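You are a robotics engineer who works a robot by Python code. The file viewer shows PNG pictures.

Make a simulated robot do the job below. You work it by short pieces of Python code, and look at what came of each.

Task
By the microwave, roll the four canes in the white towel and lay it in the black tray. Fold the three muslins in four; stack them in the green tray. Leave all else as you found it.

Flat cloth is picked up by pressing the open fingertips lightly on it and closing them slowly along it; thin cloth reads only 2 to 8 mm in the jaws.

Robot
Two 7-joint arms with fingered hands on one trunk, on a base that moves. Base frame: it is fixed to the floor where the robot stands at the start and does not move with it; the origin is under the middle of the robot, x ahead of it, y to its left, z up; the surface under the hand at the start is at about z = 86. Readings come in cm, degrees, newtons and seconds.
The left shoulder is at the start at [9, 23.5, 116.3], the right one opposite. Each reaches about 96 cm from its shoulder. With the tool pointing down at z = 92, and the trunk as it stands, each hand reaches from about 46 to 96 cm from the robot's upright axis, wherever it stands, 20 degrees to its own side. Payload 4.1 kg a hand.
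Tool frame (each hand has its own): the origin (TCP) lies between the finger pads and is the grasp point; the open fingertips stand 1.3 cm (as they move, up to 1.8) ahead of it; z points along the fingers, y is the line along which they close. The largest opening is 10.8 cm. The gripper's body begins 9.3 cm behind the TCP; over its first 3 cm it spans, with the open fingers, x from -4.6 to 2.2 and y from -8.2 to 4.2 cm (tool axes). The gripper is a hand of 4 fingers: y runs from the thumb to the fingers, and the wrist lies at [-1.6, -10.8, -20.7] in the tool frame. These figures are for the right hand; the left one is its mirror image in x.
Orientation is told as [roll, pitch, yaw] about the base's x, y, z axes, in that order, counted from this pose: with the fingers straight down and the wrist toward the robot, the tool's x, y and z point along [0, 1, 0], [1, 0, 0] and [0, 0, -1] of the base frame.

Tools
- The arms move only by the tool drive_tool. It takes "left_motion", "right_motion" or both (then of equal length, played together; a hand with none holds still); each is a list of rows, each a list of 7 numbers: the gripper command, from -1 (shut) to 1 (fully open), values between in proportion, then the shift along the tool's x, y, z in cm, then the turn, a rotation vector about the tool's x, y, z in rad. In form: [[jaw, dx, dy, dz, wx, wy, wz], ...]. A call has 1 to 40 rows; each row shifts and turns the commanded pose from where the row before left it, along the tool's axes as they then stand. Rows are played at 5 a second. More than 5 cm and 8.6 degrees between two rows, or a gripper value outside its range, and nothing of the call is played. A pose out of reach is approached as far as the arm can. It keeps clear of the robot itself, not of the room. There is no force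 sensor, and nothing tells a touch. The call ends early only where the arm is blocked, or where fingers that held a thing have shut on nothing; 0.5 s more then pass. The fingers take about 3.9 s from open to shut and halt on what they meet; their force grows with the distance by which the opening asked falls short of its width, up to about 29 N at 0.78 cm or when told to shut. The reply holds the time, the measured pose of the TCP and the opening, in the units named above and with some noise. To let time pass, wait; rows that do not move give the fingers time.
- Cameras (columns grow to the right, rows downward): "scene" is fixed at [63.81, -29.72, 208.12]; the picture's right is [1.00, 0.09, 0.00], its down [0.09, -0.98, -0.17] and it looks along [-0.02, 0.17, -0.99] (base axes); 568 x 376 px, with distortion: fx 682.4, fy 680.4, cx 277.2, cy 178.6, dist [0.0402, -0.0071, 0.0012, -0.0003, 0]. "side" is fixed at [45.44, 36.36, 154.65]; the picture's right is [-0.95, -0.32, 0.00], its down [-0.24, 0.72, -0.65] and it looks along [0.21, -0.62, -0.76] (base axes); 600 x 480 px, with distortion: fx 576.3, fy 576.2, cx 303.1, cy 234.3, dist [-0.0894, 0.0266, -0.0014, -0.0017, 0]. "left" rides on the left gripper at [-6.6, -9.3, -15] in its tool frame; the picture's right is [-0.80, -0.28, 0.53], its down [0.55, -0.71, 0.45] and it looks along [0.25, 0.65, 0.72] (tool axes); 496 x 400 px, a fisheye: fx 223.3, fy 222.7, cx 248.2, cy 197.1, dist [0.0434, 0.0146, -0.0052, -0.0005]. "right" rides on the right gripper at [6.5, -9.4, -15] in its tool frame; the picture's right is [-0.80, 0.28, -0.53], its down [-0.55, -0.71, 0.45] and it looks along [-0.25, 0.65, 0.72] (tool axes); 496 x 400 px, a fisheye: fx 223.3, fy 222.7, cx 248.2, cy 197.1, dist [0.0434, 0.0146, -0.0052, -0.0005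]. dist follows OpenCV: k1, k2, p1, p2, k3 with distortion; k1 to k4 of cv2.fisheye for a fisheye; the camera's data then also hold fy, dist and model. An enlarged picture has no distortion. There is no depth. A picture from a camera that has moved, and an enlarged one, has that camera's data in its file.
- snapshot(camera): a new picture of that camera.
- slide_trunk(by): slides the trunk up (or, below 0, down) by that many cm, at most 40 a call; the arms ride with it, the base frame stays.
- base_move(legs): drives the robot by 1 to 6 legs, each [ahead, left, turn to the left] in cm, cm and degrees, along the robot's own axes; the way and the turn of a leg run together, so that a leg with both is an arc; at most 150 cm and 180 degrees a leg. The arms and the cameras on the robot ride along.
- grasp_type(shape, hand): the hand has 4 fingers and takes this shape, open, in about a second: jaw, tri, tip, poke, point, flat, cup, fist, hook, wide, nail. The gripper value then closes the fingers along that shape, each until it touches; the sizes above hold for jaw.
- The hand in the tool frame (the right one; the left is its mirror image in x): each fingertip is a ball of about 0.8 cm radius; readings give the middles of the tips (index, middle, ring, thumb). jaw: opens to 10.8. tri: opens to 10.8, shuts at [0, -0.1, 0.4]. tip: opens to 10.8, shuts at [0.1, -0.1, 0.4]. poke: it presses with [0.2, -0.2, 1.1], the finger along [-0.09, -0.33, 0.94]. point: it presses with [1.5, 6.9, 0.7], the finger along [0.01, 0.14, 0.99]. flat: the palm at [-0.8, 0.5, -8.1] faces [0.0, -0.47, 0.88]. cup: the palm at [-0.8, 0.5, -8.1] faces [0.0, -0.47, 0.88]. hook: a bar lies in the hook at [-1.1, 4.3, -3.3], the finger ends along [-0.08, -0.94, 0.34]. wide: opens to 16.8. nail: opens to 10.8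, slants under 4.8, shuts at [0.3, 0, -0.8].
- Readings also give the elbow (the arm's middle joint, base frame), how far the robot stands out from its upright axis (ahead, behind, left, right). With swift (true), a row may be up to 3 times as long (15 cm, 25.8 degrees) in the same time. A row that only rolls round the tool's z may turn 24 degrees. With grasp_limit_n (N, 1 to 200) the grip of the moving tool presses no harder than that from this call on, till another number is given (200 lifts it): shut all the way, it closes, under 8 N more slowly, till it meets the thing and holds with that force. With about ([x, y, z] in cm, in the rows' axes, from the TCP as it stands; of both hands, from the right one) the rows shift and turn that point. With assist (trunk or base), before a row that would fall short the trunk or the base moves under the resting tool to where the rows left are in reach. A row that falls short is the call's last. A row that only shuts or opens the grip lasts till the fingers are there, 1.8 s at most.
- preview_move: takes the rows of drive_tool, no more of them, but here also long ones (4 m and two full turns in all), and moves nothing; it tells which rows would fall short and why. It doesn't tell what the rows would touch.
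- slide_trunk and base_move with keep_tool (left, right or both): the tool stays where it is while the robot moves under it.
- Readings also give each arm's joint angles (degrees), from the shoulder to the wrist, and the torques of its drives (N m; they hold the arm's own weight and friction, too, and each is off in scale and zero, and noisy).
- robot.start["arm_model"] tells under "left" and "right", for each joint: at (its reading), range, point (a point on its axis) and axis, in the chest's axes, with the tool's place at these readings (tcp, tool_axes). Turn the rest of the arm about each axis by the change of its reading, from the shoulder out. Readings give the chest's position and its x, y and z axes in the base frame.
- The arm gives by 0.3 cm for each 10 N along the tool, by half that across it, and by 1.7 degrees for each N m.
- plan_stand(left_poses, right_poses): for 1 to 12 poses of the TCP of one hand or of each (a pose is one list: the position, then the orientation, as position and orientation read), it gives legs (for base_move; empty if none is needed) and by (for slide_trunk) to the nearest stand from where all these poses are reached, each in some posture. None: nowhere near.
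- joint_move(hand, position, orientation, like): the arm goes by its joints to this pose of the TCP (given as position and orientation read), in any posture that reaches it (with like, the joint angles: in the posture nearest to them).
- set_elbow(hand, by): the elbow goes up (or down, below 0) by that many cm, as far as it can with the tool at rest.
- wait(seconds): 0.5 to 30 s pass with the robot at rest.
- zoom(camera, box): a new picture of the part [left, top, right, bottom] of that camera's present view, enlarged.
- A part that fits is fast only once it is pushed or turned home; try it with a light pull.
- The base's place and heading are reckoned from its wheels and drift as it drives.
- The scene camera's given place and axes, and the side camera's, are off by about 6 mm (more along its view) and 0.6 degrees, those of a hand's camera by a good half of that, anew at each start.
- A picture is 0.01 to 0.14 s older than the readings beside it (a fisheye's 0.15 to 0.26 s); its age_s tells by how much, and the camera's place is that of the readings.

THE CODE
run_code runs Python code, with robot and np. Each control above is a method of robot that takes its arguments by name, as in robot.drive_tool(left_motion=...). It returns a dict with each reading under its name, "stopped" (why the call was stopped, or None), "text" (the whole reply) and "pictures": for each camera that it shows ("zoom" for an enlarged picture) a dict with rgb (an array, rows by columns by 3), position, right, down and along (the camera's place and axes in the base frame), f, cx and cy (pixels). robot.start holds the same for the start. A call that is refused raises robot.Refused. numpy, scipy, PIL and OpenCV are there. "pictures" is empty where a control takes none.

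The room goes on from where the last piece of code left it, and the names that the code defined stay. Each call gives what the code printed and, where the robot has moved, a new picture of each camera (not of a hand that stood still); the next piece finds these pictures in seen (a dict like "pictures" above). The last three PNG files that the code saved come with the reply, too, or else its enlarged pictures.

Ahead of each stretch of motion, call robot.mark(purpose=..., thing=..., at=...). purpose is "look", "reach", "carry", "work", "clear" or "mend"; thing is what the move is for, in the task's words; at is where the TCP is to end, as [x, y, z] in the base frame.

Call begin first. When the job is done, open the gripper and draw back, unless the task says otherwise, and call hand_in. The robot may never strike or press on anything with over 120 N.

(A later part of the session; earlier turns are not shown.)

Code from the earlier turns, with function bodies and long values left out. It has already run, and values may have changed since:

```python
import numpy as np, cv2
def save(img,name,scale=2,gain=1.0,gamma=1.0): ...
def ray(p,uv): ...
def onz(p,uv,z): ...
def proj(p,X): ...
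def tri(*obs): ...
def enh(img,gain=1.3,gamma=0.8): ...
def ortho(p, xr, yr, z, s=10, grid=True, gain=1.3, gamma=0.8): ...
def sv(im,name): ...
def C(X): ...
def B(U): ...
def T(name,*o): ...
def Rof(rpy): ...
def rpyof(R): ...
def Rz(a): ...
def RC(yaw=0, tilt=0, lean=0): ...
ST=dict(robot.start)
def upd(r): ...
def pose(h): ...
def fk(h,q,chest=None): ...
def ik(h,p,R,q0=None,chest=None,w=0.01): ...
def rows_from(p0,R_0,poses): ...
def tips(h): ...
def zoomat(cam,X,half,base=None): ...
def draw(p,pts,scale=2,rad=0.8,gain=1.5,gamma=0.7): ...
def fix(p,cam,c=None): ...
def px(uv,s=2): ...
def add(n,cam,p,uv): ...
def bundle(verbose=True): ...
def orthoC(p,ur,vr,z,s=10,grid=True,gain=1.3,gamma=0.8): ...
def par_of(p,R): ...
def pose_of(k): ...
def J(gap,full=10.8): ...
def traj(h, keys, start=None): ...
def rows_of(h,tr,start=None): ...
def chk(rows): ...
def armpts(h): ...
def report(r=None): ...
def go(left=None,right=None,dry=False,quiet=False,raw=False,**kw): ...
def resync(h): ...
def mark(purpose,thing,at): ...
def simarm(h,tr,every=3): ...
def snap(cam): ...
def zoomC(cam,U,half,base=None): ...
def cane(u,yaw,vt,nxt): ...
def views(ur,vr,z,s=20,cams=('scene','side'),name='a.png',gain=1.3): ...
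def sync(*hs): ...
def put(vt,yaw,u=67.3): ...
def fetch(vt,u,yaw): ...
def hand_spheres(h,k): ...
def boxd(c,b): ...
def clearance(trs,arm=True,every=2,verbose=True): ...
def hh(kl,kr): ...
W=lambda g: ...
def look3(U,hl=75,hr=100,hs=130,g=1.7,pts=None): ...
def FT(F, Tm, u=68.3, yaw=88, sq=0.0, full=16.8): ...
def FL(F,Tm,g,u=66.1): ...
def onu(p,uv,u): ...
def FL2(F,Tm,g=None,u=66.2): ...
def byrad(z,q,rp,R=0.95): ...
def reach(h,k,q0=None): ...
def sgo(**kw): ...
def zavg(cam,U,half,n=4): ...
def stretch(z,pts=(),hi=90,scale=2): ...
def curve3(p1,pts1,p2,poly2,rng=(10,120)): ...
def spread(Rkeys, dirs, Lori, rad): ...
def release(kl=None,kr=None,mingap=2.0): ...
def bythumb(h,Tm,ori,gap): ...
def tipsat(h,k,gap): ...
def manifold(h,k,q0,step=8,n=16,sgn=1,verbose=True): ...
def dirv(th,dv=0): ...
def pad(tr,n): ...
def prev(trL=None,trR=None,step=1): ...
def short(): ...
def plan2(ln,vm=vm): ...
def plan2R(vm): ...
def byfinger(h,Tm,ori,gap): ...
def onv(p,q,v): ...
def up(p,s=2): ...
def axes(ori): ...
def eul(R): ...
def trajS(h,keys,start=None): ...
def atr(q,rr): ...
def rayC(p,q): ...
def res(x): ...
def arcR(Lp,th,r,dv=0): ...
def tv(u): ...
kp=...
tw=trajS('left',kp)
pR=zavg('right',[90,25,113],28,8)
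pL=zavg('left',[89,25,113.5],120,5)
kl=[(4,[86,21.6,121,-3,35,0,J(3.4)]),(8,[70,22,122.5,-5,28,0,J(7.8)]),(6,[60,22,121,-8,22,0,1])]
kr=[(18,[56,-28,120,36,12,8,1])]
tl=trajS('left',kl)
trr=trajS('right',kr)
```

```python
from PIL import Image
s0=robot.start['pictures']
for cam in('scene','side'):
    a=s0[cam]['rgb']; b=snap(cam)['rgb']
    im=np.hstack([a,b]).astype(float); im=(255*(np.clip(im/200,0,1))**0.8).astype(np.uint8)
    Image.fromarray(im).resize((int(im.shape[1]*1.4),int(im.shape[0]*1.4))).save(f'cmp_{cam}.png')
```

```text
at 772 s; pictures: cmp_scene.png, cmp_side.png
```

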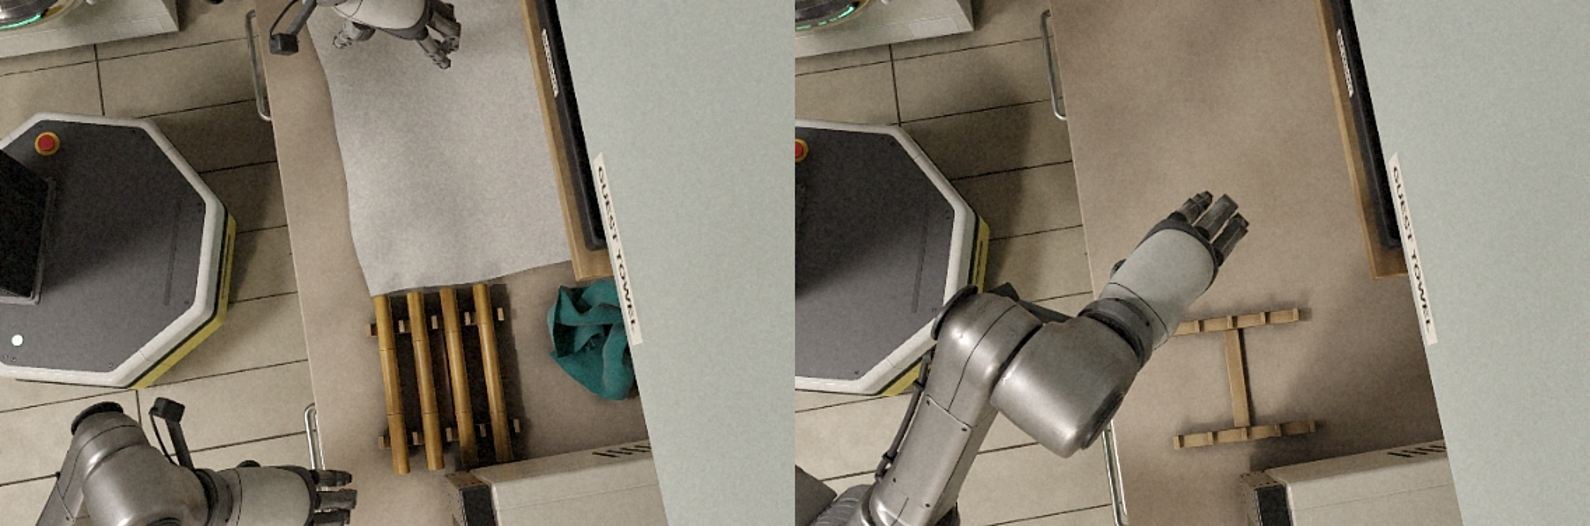

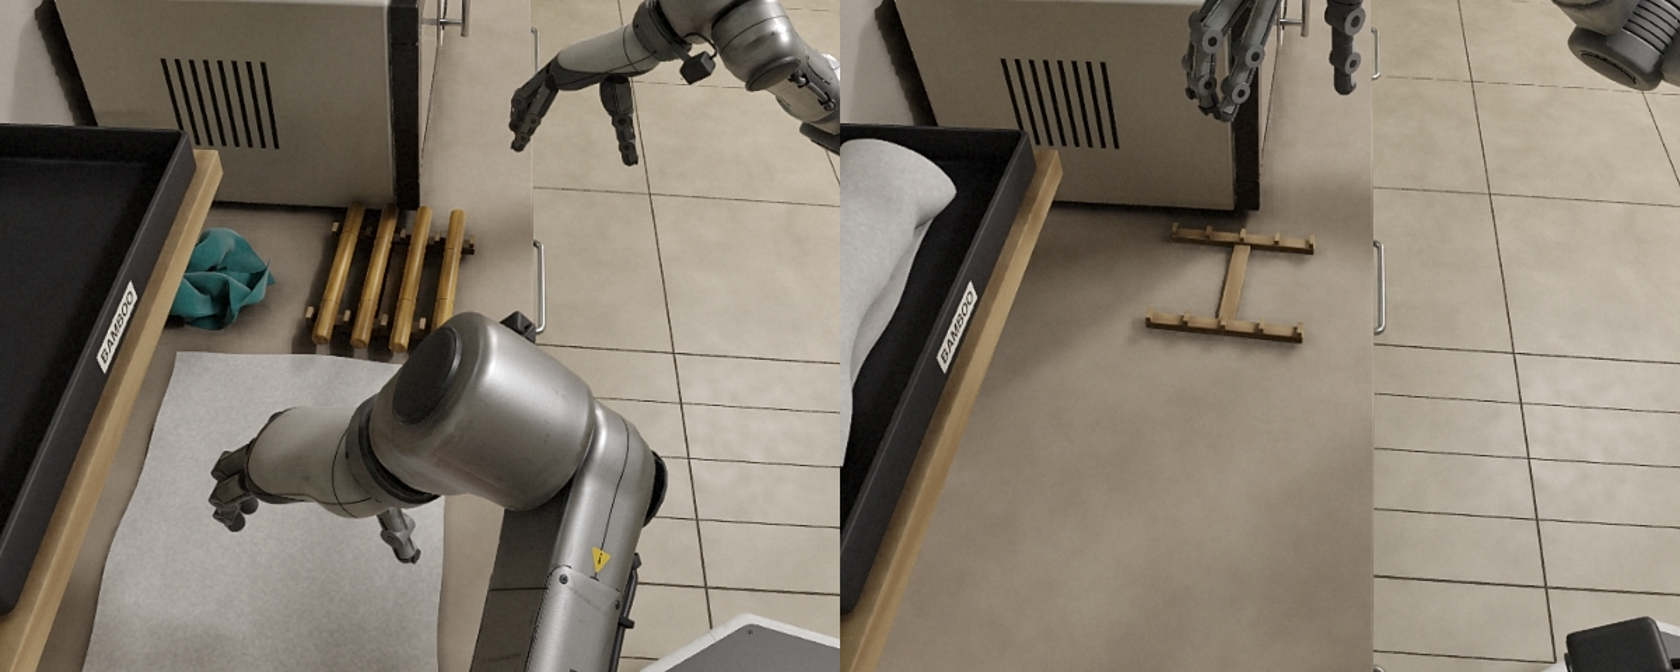

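Request:
hand_in()

```text
Handed in.
```

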